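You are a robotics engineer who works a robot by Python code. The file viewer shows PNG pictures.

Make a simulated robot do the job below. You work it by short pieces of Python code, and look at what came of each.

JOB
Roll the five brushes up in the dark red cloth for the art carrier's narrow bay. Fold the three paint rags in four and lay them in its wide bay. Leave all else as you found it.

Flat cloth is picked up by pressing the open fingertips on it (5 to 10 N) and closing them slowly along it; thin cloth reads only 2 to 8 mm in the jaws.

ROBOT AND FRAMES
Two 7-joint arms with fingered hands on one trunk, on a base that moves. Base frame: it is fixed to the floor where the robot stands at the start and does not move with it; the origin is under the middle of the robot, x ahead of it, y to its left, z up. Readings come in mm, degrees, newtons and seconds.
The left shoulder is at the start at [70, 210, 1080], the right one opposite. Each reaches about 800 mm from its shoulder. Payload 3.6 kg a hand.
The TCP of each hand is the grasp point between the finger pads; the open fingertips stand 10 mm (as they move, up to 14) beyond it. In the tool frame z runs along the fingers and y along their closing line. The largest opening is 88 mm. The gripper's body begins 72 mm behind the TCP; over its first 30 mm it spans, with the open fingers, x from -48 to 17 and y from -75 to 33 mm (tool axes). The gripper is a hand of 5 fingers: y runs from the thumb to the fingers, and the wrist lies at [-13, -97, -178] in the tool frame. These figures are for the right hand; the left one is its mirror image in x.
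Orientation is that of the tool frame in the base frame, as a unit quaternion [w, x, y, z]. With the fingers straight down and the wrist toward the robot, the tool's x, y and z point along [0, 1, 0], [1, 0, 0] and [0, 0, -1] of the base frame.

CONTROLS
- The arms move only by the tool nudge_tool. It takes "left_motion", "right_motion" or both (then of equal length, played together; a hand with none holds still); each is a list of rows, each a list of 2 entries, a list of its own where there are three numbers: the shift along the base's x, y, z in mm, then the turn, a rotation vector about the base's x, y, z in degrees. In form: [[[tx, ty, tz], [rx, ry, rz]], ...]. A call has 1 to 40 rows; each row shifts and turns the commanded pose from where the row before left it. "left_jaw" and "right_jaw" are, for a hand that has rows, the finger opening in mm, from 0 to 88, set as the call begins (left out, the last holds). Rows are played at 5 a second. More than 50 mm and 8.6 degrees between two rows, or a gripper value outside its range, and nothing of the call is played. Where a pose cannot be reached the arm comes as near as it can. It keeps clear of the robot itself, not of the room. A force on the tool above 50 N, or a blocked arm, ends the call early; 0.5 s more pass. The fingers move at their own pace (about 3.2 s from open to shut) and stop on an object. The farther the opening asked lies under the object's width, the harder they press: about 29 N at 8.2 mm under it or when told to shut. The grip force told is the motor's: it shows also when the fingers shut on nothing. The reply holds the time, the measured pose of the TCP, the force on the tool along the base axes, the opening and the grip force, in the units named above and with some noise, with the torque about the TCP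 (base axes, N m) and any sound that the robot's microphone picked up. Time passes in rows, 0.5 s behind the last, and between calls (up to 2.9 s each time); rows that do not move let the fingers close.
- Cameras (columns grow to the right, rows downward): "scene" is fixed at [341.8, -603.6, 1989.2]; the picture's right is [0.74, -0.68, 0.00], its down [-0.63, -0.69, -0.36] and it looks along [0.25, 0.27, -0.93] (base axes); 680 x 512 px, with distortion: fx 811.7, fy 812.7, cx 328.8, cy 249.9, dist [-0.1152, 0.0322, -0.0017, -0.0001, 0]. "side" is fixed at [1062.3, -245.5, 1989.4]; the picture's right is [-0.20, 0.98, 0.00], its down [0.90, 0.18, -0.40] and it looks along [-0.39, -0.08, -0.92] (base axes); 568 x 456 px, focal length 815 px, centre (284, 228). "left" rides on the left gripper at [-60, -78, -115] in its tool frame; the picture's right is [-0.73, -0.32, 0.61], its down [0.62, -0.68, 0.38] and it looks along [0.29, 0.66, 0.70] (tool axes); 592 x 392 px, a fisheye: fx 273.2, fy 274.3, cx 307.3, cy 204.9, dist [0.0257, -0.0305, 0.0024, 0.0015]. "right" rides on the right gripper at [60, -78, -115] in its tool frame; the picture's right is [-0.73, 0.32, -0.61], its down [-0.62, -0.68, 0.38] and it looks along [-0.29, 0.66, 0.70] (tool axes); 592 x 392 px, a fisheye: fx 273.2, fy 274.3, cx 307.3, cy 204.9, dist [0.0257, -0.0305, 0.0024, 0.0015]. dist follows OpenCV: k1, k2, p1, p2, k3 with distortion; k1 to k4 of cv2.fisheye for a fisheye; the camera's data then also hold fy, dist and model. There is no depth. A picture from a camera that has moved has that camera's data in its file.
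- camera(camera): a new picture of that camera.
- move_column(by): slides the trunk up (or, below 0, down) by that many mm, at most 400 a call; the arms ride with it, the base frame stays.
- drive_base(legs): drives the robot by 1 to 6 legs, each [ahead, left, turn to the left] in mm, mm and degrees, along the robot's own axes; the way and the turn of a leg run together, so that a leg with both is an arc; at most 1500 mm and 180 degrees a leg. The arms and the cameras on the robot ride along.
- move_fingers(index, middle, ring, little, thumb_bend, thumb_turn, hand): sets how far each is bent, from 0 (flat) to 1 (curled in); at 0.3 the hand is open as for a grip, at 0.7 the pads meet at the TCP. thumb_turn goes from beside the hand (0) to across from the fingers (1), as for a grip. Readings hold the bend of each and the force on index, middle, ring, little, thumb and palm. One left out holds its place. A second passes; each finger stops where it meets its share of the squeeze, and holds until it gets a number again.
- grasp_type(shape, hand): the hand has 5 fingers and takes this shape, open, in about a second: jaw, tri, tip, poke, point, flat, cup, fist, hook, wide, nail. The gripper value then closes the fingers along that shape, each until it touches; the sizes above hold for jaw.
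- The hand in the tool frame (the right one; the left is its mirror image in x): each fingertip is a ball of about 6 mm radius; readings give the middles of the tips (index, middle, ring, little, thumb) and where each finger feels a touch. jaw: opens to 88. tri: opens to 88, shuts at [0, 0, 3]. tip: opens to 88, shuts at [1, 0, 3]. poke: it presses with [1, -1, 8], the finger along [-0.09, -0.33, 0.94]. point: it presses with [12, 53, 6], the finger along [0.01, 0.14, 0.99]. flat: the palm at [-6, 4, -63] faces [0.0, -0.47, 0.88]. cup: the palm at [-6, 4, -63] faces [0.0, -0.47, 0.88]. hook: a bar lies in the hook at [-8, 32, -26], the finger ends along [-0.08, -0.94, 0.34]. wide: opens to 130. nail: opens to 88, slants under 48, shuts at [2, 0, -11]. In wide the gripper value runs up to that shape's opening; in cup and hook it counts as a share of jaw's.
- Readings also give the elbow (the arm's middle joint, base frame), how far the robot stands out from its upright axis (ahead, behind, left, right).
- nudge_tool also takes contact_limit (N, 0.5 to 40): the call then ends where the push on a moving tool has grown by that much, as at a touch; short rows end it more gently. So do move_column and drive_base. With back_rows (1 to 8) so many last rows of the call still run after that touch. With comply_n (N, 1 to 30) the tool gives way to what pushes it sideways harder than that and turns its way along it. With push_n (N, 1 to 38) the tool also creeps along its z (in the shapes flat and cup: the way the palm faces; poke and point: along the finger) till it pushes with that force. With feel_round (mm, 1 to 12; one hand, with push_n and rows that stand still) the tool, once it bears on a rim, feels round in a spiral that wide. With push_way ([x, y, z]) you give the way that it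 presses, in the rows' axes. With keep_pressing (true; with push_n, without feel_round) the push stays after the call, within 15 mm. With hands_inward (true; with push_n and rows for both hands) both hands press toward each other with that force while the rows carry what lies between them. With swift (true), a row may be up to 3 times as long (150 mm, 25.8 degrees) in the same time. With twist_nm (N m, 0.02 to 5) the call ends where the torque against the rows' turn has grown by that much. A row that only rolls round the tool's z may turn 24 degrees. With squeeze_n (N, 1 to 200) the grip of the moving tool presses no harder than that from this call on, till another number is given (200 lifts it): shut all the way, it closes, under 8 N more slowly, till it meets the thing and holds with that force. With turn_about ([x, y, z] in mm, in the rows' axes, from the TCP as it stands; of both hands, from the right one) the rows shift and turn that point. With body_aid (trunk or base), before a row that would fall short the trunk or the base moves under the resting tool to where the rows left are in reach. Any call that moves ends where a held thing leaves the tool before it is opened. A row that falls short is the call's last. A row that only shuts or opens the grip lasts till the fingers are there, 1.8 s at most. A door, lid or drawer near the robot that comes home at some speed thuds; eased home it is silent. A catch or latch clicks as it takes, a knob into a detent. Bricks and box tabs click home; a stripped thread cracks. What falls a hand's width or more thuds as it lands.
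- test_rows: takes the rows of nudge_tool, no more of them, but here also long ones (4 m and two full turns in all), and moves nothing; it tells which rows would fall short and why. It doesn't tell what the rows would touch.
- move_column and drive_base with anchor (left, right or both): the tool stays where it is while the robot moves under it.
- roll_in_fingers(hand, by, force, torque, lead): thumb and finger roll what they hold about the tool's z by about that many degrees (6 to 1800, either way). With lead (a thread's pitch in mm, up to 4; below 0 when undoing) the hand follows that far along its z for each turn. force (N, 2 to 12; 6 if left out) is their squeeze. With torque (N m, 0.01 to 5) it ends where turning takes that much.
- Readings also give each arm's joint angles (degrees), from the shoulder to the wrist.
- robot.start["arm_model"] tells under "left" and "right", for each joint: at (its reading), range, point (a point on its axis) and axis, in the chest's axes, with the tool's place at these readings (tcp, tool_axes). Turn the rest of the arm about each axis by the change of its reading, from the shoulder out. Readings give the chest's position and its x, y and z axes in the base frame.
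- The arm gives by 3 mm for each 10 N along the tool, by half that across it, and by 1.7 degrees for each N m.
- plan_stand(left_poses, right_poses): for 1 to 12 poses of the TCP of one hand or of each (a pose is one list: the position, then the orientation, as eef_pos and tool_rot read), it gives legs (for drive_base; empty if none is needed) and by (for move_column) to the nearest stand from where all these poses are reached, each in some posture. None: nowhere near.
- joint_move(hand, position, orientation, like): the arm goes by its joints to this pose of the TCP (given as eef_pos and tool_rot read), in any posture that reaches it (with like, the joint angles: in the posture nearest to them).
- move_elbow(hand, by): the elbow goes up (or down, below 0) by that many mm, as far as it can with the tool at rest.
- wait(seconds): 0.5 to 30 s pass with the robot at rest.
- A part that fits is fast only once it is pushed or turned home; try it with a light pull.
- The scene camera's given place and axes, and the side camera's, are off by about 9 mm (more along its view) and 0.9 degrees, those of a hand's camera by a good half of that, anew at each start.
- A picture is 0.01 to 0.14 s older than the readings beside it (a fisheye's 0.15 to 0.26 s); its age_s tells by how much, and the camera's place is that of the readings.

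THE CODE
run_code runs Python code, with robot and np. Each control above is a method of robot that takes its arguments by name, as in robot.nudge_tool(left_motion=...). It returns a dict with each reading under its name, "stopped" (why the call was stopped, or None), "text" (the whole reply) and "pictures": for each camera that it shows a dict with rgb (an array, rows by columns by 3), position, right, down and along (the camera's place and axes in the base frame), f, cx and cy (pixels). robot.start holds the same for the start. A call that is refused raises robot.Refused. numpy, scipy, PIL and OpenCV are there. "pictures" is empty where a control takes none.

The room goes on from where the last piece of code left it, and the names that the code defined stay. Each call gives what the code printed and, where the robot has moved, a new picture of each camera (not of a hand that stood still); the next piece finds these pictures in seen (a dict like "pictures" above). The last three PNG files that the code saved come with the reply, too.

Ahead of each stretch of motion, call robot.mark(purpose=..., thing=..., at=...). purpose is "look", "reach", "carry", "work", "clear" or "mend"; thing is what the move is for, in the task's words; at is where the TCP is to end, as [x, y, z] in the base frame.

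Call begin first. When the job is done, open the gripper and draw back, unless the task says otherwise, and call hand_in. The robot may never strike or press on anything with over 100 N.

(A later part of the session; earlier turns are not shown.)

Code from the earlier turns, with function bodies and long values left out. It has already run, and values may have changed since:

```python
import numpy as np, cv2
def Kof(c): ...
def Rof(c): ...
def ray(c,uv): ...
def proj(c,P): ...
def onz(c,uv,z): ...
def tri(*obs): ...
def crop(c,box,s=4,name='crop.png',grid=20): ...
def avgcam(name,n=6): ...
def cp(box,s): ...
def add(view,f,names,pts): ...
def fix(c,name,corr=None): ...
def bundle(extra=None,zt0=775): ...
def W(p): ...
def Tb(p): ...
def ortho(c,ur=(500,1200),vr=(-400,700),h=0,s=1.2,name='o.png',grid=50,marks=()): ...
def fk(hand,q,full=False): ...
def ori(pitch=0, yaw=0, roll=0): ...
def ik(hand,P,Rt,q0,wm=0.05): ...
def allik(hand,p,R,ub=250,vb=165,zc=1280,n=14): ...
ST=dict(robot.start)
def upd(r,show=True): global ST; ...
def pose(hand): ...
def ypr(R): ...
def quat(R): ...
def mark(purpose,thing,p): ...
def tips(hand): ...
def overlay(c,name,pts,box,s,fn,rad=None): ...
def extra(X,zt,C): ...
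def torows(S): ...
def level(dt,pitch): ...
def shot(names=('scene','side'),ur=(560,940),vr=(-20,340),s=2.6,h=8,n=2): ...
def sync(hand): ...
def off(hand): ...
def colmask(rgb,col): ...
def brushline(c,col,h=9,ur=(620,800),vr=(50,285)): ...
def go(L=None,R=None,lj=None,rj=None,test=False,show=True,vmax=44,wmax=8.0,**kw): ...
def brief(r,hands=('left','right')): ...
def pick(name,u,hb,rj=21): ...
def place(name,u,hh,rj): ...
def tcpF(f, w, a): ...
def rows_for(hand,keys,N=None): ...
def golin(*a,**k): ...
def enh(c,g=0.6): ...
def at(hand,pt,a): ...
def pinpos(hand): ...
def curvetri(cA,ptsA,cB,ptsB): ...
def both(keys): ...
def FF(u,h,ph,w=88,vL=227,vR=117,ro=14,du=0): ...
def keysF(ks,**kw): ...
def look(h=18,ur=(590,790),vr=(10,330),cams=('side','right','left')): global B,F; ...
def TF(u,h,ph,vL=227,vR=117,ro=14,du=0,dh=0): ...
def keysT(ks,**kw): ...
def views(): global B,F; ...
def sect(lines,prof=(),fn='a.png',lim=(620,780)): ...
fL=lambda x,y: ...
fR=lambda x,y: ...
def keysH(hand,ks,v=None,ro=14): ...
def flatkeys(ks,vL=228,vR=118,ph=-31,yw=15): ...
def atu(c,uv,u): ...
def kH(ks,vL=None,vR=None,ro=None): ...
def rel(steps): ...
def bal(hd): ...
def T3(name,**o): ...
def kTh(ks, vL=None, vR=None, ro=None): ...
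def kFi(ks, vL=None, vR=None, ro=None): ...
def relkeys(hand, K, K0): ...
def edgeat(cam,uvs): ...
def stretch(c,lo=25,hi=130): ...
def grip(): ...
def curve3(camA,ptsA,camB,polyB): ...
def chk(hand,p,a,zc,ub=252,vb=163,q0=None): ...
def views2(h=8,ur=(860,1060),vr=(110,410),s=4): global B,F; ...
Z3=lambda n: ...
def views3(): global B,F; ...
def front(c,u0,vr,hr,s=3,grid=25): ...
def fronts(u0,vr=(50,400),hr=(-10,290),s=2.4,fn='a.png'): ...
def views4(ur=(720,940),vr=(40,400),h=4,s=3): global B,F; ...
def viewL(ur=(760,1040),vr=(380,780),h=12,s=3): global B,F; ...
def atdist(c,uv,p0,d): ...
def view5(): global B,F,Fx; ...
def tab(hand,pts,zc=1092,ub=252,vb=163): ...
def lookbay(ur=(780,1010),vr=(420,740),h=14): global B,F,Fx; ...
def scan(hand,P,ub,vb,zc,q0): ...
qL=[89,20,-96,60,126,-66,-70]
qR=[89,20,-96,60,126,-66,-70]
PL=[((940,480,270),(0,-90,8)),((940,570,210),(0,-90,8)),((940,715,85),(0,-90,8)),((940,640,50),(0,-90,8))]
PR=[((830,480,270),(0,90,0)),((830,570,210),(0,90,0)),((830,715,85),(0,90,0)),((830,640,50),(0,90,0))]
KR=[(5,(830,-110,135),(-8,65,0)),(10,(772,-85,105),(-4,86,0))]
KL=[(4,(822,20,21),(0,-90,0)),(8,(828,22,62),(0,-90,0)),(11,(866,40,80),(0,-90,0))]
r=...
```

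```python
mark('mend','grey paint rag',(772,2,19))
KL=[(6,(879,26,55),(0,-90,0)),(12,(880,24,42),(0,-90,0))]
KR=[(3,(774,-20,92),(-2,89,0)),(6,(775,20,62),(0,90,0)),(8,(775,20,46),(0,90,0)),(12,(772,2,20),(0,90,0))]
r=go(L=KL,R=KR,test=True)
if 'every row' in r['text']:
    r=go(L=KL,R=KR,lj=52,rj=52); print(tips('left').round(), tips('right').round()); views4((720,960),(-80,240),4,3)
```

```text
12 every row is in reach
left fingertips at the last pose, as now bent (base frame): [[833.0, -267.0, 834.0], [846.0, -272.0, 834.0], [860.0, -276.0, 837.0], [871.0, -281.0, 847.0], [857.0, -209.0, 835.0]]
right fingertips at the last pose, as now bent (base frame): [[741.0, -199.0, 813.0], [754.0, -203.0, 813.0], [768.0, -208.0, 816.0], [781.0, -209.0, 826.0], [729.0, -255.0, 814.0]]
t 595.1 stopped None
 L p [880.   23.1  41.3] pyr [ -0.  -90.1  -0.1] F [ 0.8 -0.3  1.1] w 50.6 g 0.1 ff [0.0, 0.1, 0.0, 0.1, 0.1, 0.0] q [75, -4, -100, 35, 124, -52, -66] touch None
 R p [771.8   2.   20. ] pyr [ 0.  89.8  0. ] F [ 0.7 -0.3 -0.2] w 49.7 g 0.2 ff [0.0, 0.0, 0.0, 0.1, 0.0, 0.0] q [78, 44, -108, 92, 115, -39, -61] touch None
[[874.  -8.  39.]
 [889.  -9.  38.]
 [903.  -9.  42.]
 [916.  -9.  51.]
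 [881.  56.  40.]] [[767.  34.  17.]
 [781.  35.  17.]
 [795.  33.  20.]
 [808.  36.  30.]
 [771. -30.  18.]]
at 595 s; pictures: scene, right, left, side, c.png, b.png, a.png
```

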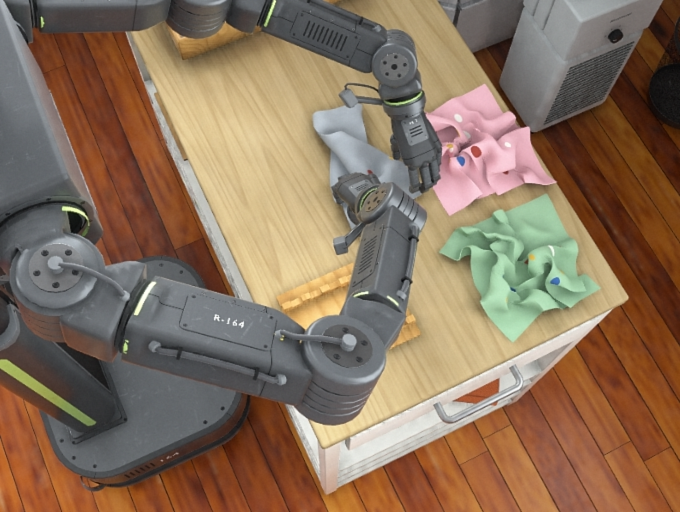

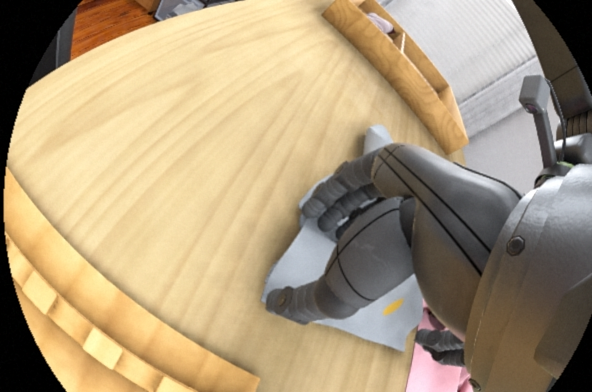

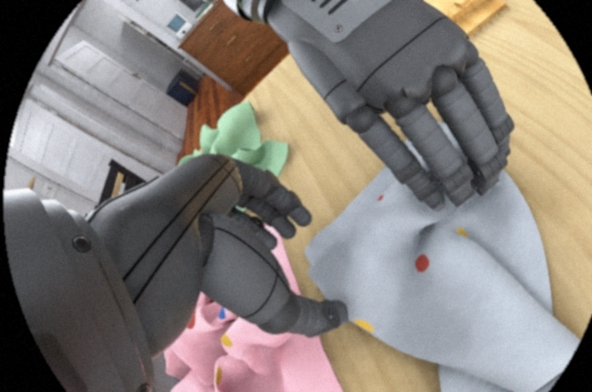

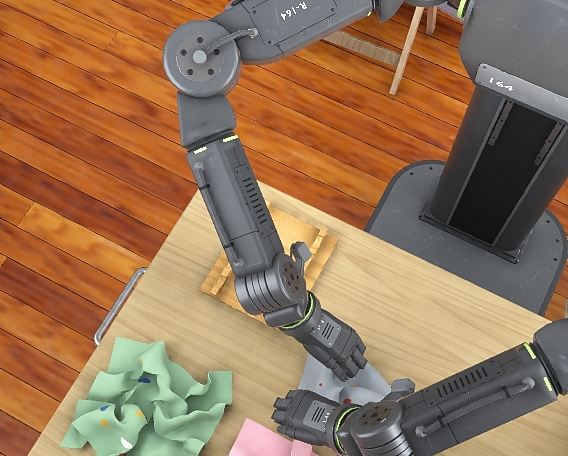

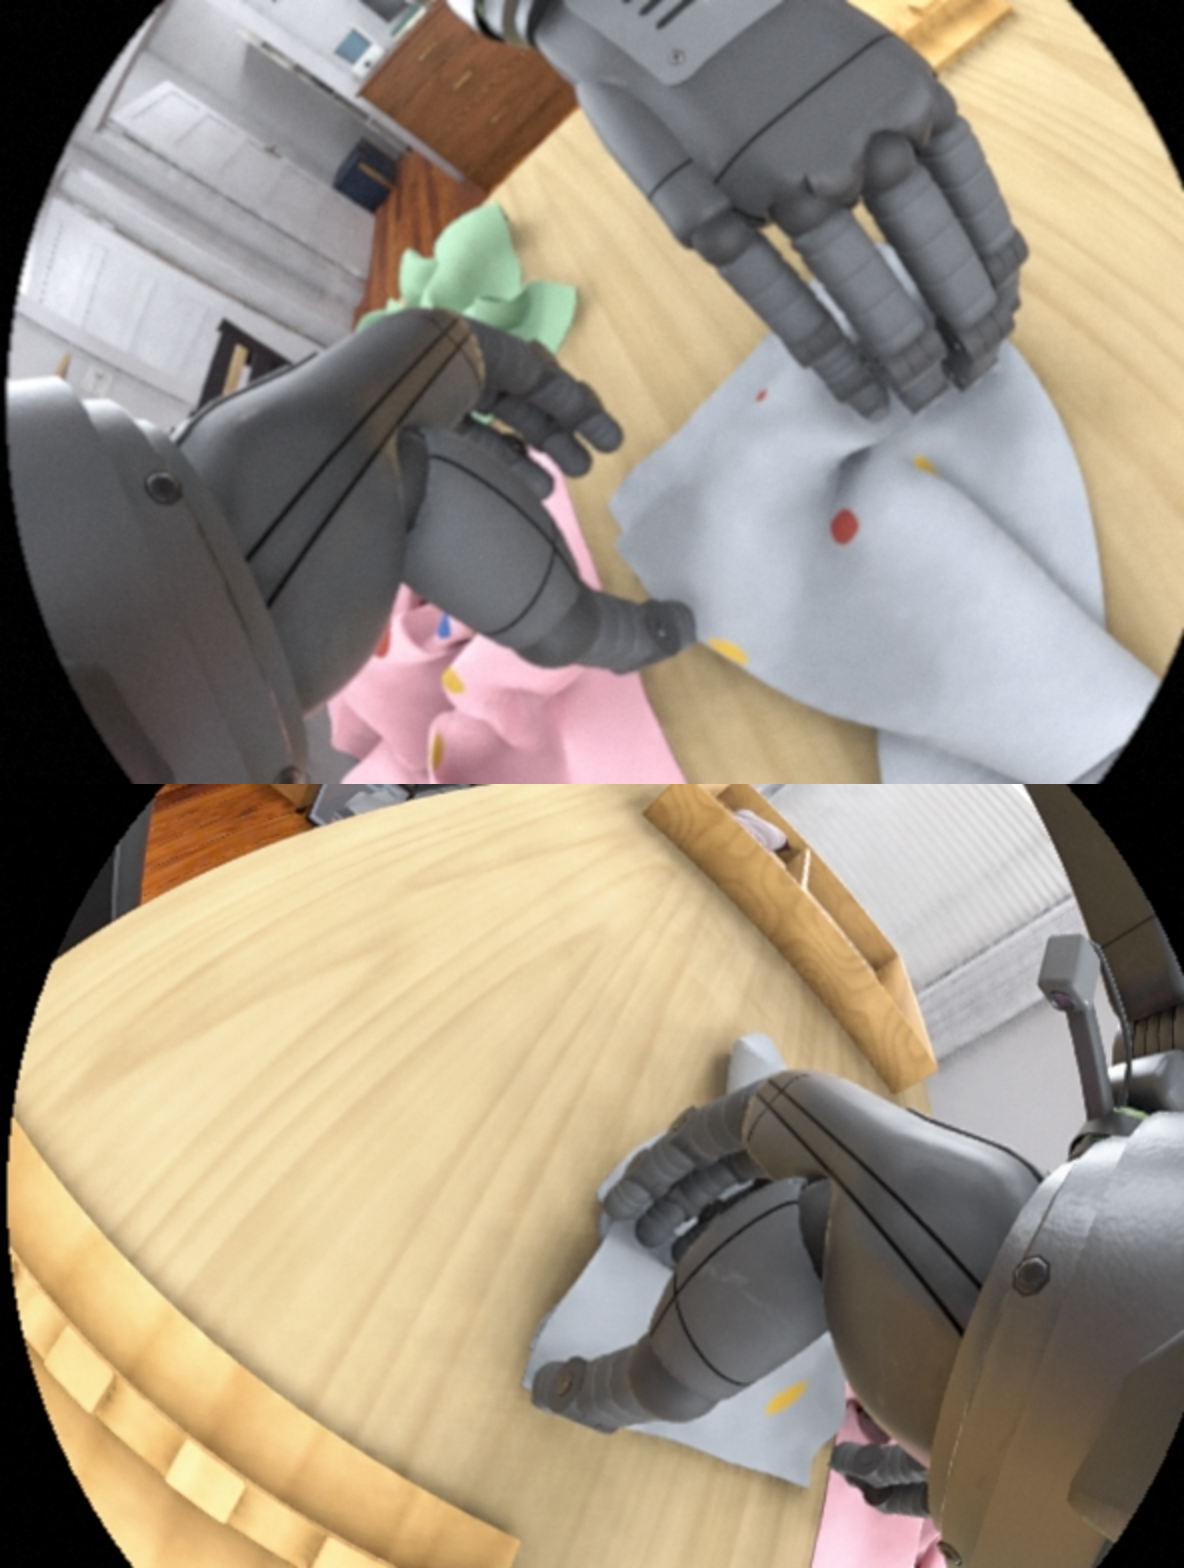

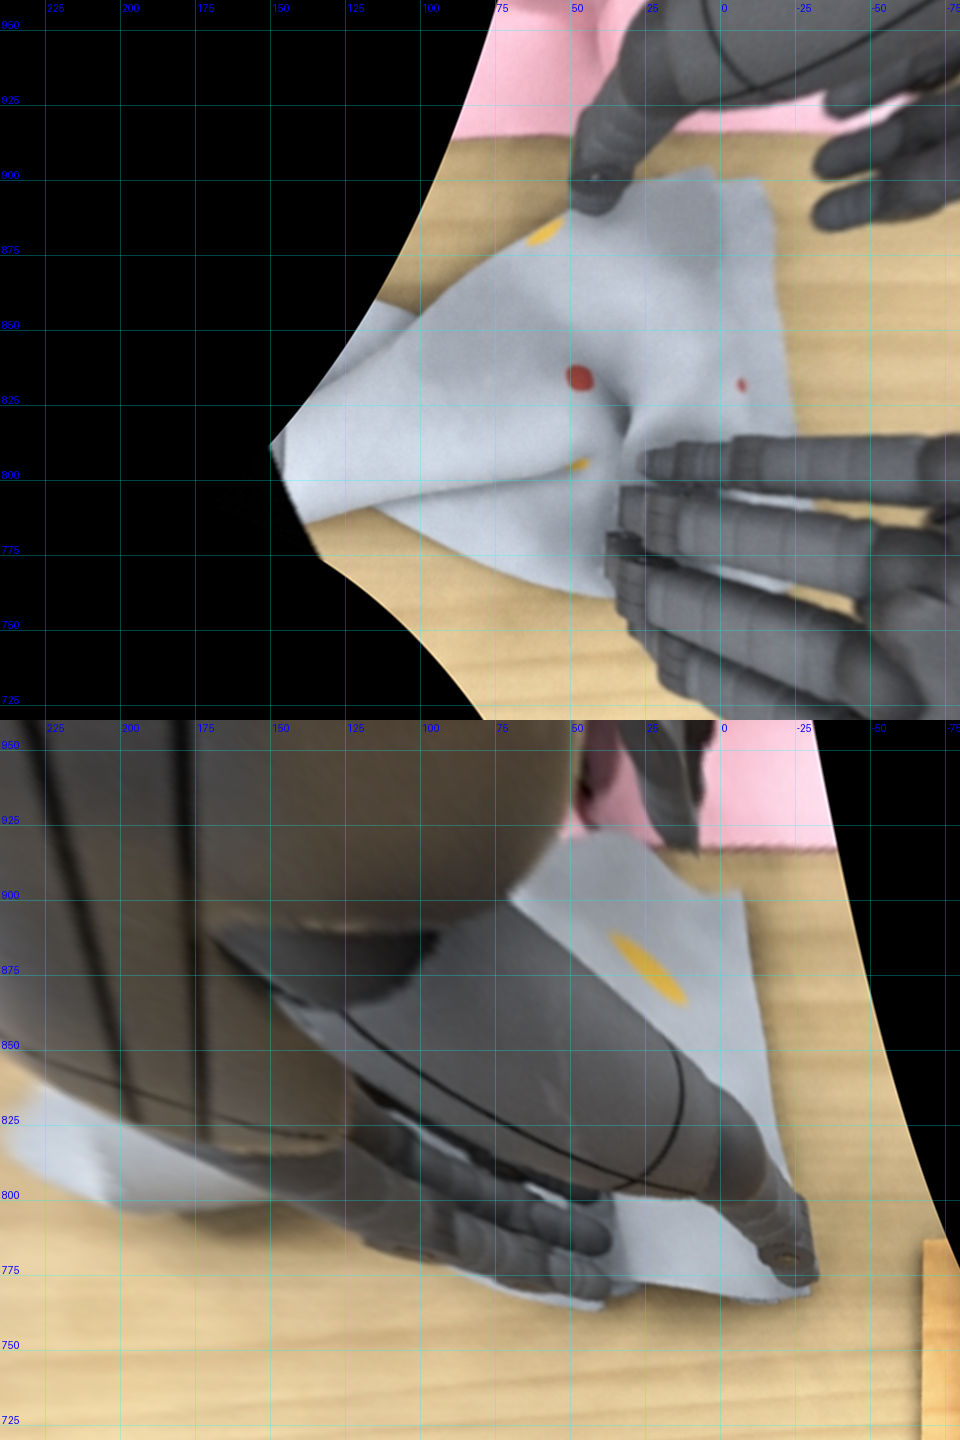

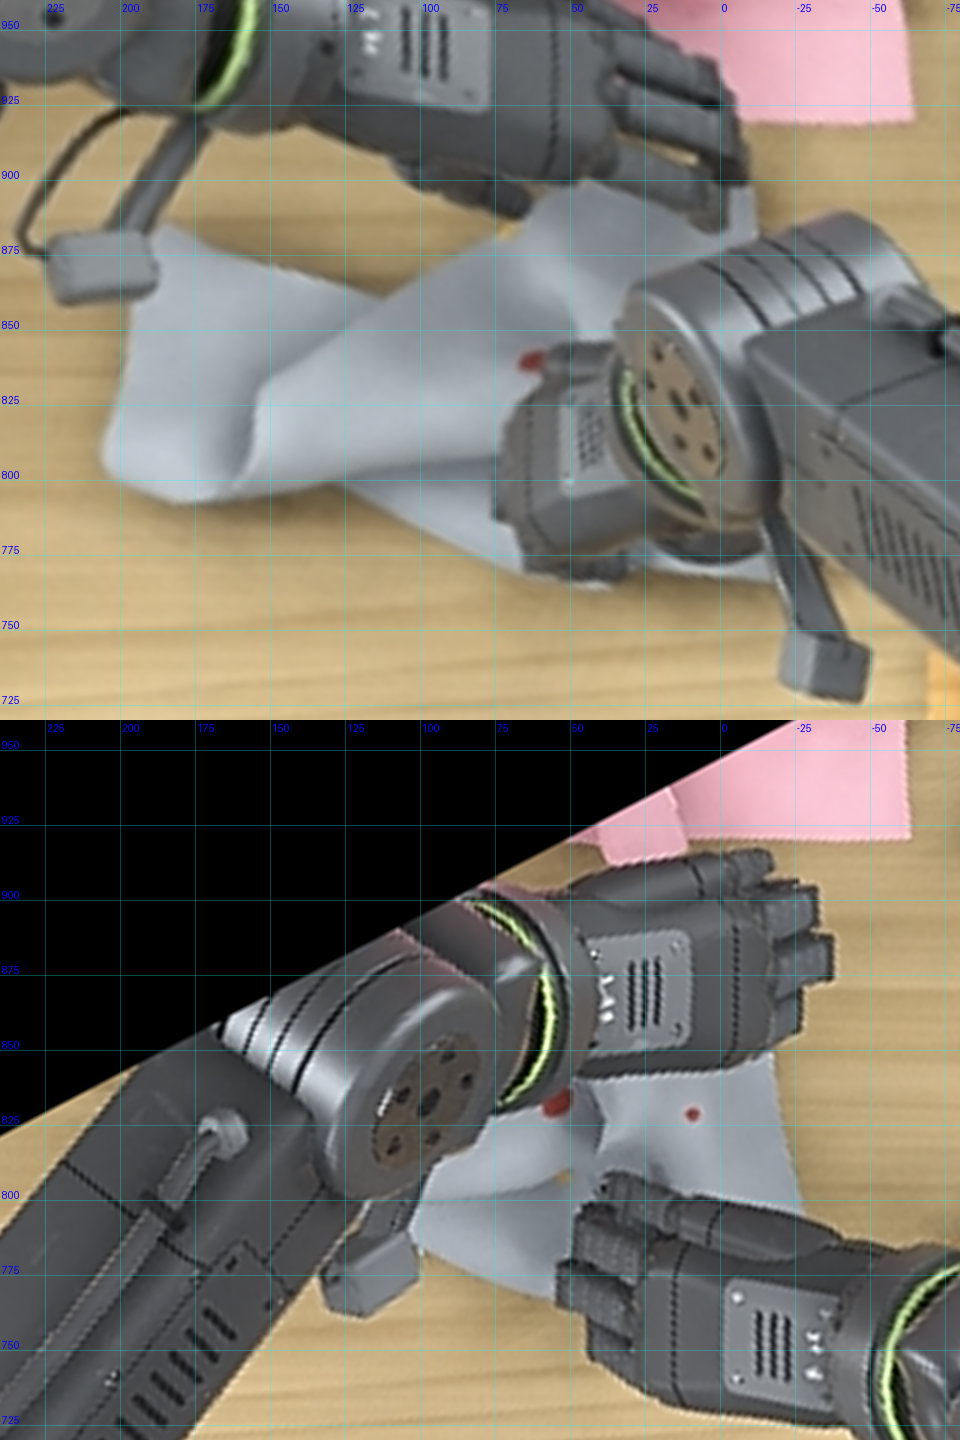

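```python
mark('mend','grey paint rag',(876,22,16))
KL=[(4,(876,22.5,20),(0,-90,0))]
KR=[(2,(773.5,5,20.5),(0,90,0)),(4,(773.5,5,19),(0,90,0))]
r=go(L=KL,R=KR)
dn=rel([(0,0,-1.5),(0,0,-1.5)])+Z3(3)
r=robot.nudge_tool(left_motion=dn,right_motion=dn,push_n=6); upd(r); sync('left'); sync('right')
r=robot.nudge_tool(left_motion=Z3(7),right_motion=Z3(7),left_jaw=19,right_jaw=19,push_n=6); upd(r); sync('left'); sync('right')
views4((720,960),(-80,240),4,3)
```

```text
t 596.2 stopped None
 L p [875.9  21.6  19.6] pyr [ -0.1 -90.1  -0.1] F [-0.1  0.4  1.5] w 50.6 g 0.0 ff [0.0, 0.0, 0.0, 0.1, 0.1, 0.0] q [72, -6, -99, 31, 123, -52, -69] touch None
 R p [773.1   4.9  19.5] pyr [ 0.  89.8  0. ] F [-0.  -0.9 -0.2] w 49.7 g 0.1 ff [0.2, 0.0, 0.0, 0.0, 0.0, 0.0] q [78, 43, -108, 92, 115, -39, -60] touch None
t 597.9 stopped None
 L p [875.4  21.7  16. ] pyr [ -0.3 -90.1   0.1] F [ 0.3 -0.2  5. ] w 51.1 g 0.2 ff [0.1, 0.1, 0.0, 0.0, 0.0, 0.1] q [71, -7, -98, 29, 123, -52, -71] touch None
 R p [773.1   5.6  16.5] pyr [-0.4 89.8 -0.2] F [ 1.2 -1.5  8.3] w 49.9 g 0.0 ff [0.1, 0.0, 0.0, 0.0, 0.0, 0.0] q [77, 43, -108, 91, 115, -38, -62] touch None
t 601.0 stopped None
 L p [875.7  21.6  16.4] pyr [ -0.2 -90.1  -0.1] F [ 0.4 -0.7  5.8] w 9.6 g 0.8 ff [0.1, 0.0, 0.1, 0.1, 0.0, 0.0] q [71, -7, -98, 28, 123, -53, -71] touch None
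 R p [772.9   5.8  15.3] pyr [ 0.  89.9  0. ] F [-0.6  1.   6.6] w 11.3 g 0.8 ff [0.0, 0.1, 0.1, 0.0, 0.0, 0.0] q [77, 43, -108, 91, 115, -39, -61] touch None
at 601 s; pictures: scene, right, left, side, c.png, b.png, a.png
```

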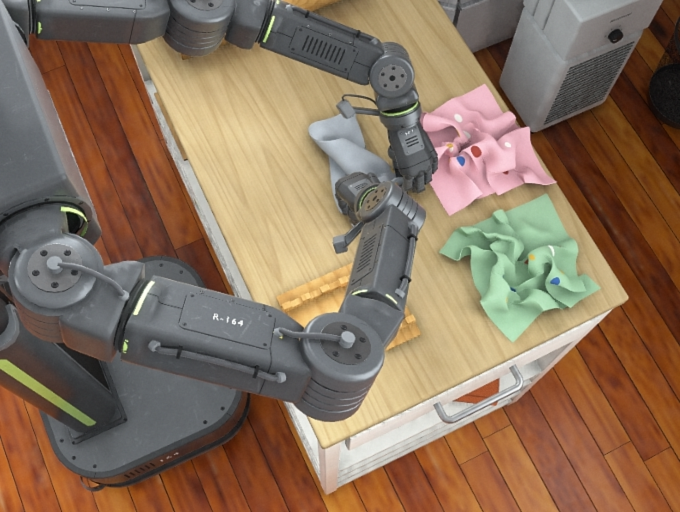

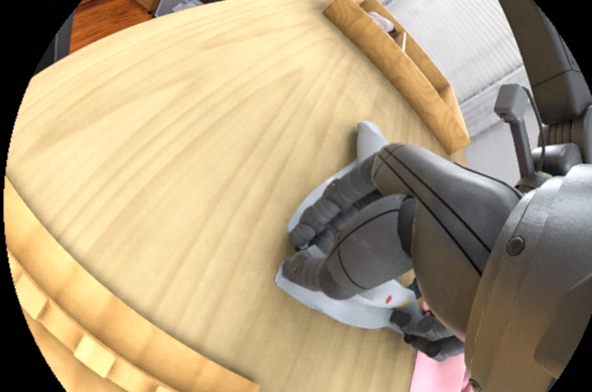

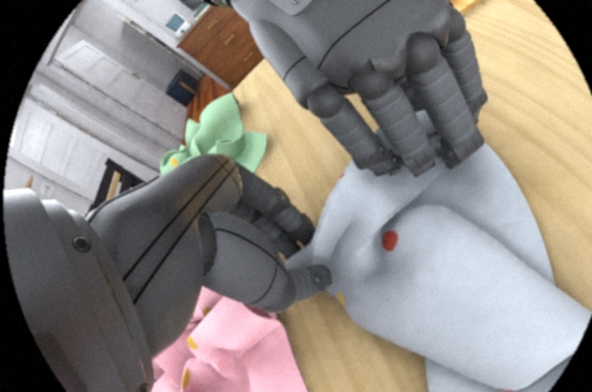

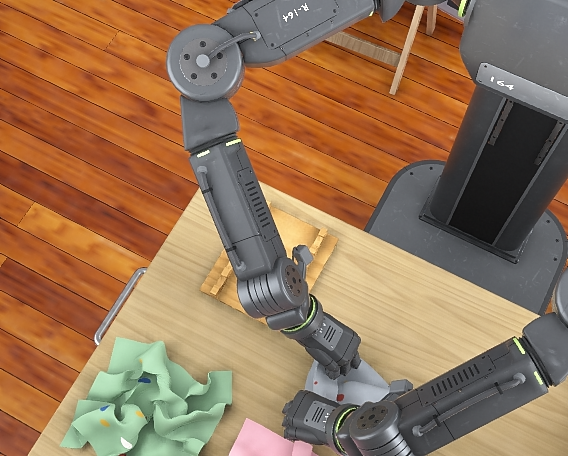

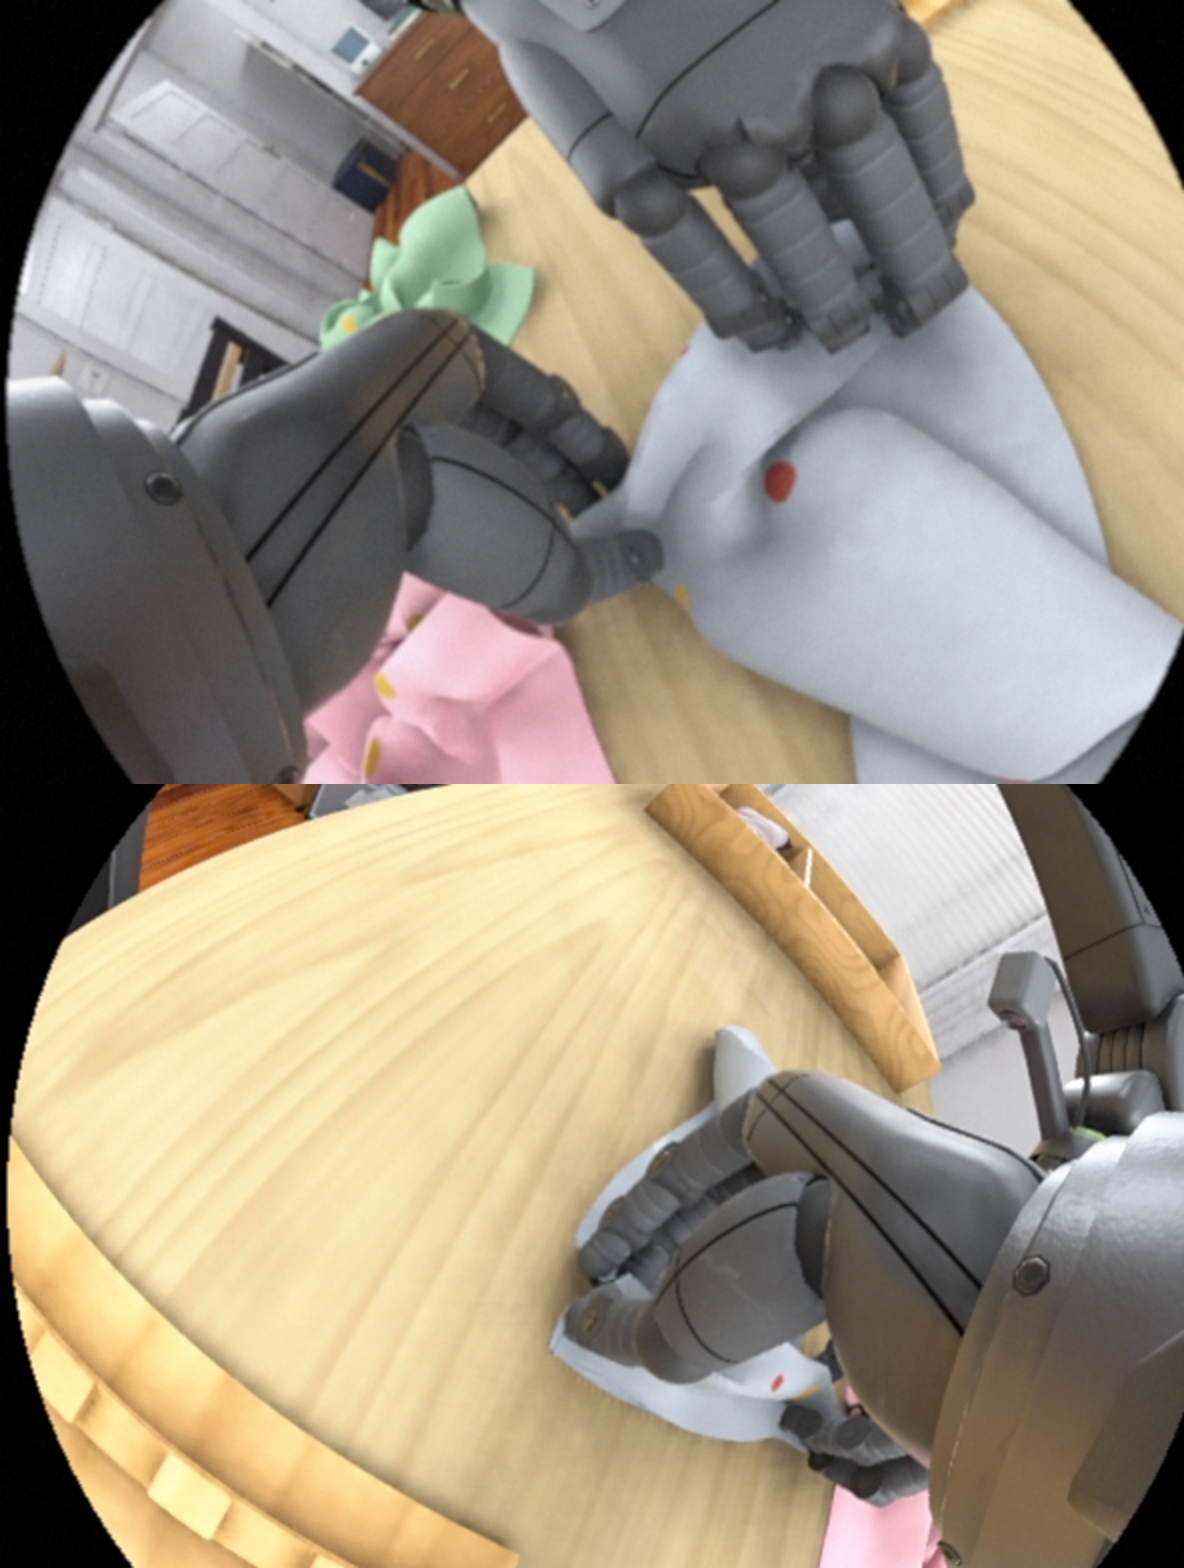

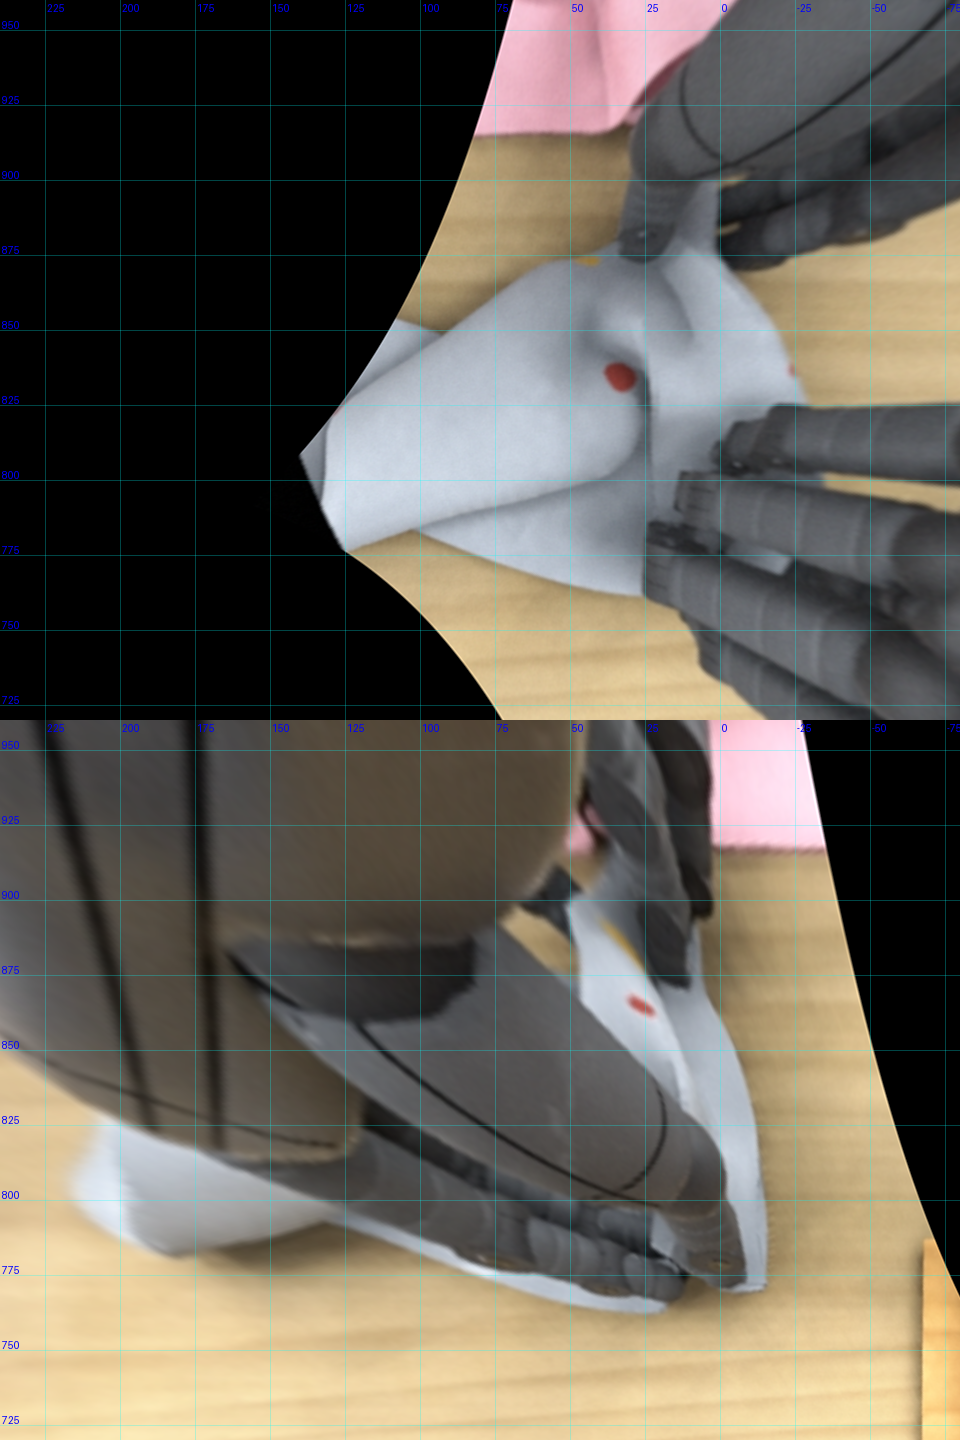

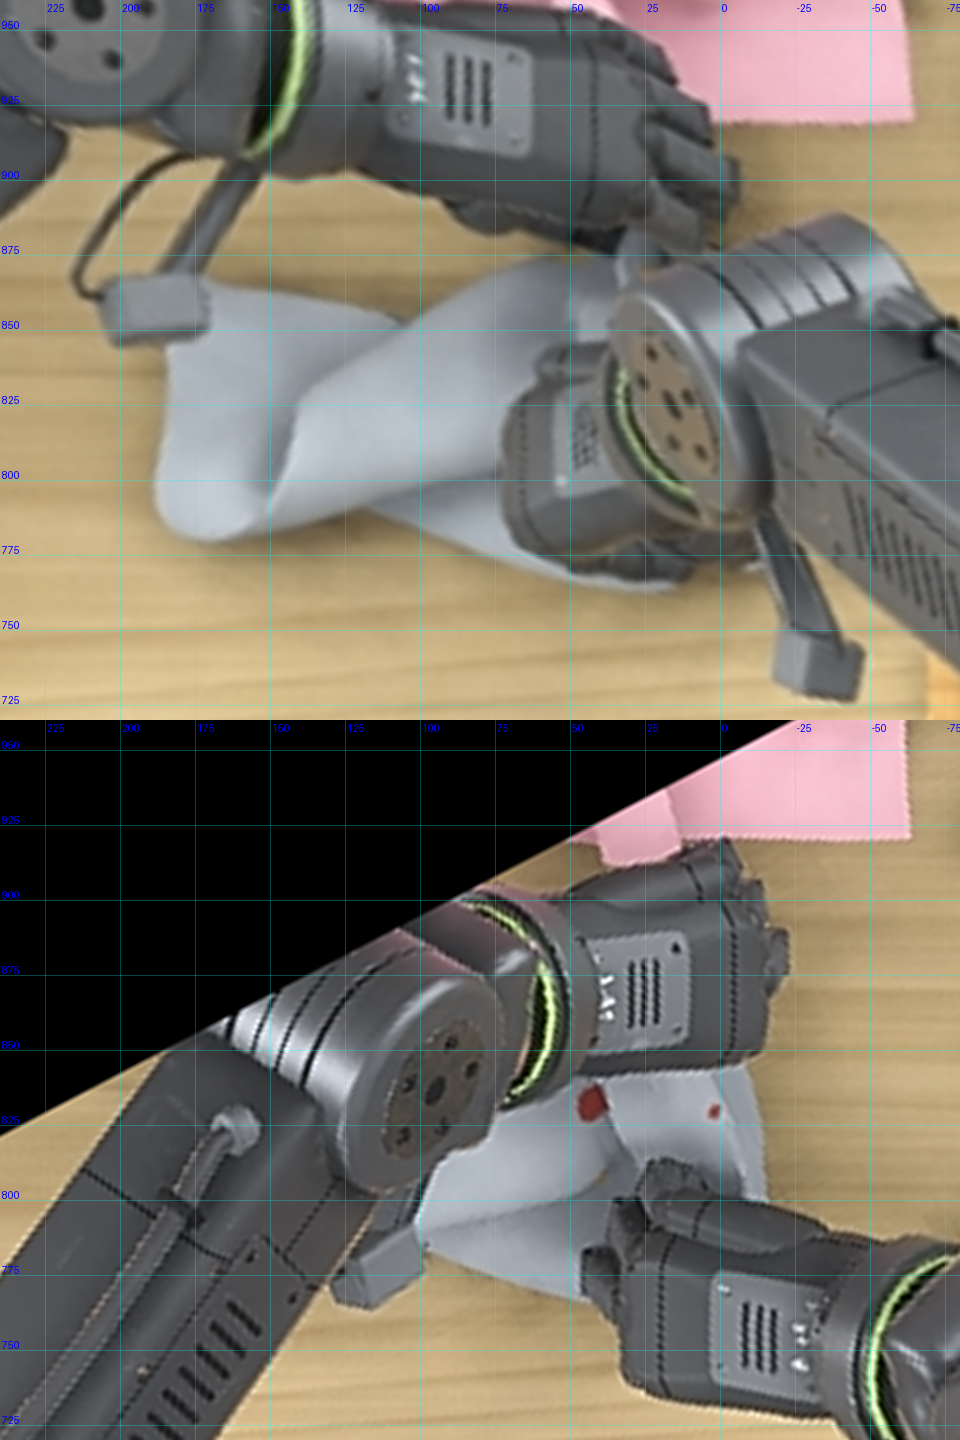

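```python
up=rel([(0,0,.7),(0,0,.7)])+Z3(4)
r=robot.nudge_tool(left_motion=up,right_motion=up,left_jaw=0,right_jaw=0); upd(r); sync('left'); sync('right')
mark('carry','grey paint rag',(882,50,100))
KL=[(2,(876,21,28),(0,-90,0)),(7,(884,50,100),(0,-90,3))]
KR=[(2,(773,8,28),(0,90,0)),(7,(778,48,100),(0,90,0))]
r=go(L=KL,R=KR,test=True)
if 'every row' in r['text']:
    r=go(L=KL,R=KR); views4((720,960),(-80,240),4,3)
```

```text
t 602.9 stopped None
 L p [875.5  21.3  16.5] pyr [ -0.1 -90.1  -0.1] F [0.6 0.1 3.9] w 2.9 g 28.8 ff [0.1, 0.1, 0.1, 0.1, 0.0, 0.1] q [72, -7, -98, 29, 123, -53, -70] touch None
 R p [773.    5.5  16.3] pyr [-0.1 89.9 -0.1] F [ 0.4 -0.1  5.6] w 2.2 g 28.9 ff [0.0, 0.0, 0.0, 0.1, 0.1, 0.1] q [77, 43, -108, 91, 115, -39, -61] touch None
7 every row is in reach
left fingertips at the last pose, as now bent (base frame): [[852.0, -222.0, 893.0], [866.0, -224.0, 894.0], [880.0, -224.0, 898.0], [892.0, -229.0, 909.0], [859.0, -211.0, 896.0]]
right fingertips at the last pose, as now bent (base frame): [[752.0, -186.0, 895.0], [769.0, -180.0, 893.0], [780.0, -189.0, 895.0], [792.0, -194.0, 906.0], [760.0, -184.0, 898.0]]
t 605.5 stopped None
 L p [883.8  50.2 100.5] pyr [  0.2 -90.2   2.9] F [-0.6 -0.2  0.2] w 0.5 g 29.3 ff [0.0, 0.1, 0.1, 0.1, 0.0, 0.1] q [81, 7, -96, 54, 115, -52, -56] touch None
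 R p [778.3  47.3 100.2] pyr [ 0.1 89.9  0.1] F [ 1.4 -0.1 -1.8] w 0.0 g 29.0 ff [0.0, 0.0, 0.1, 0.0, 0.0, 0.1] q [88, 41, -108, 98, 114, -42, -48] touch None
at 605 s; pictures: scene, right, left, side, c.png, b.png, a.png
```

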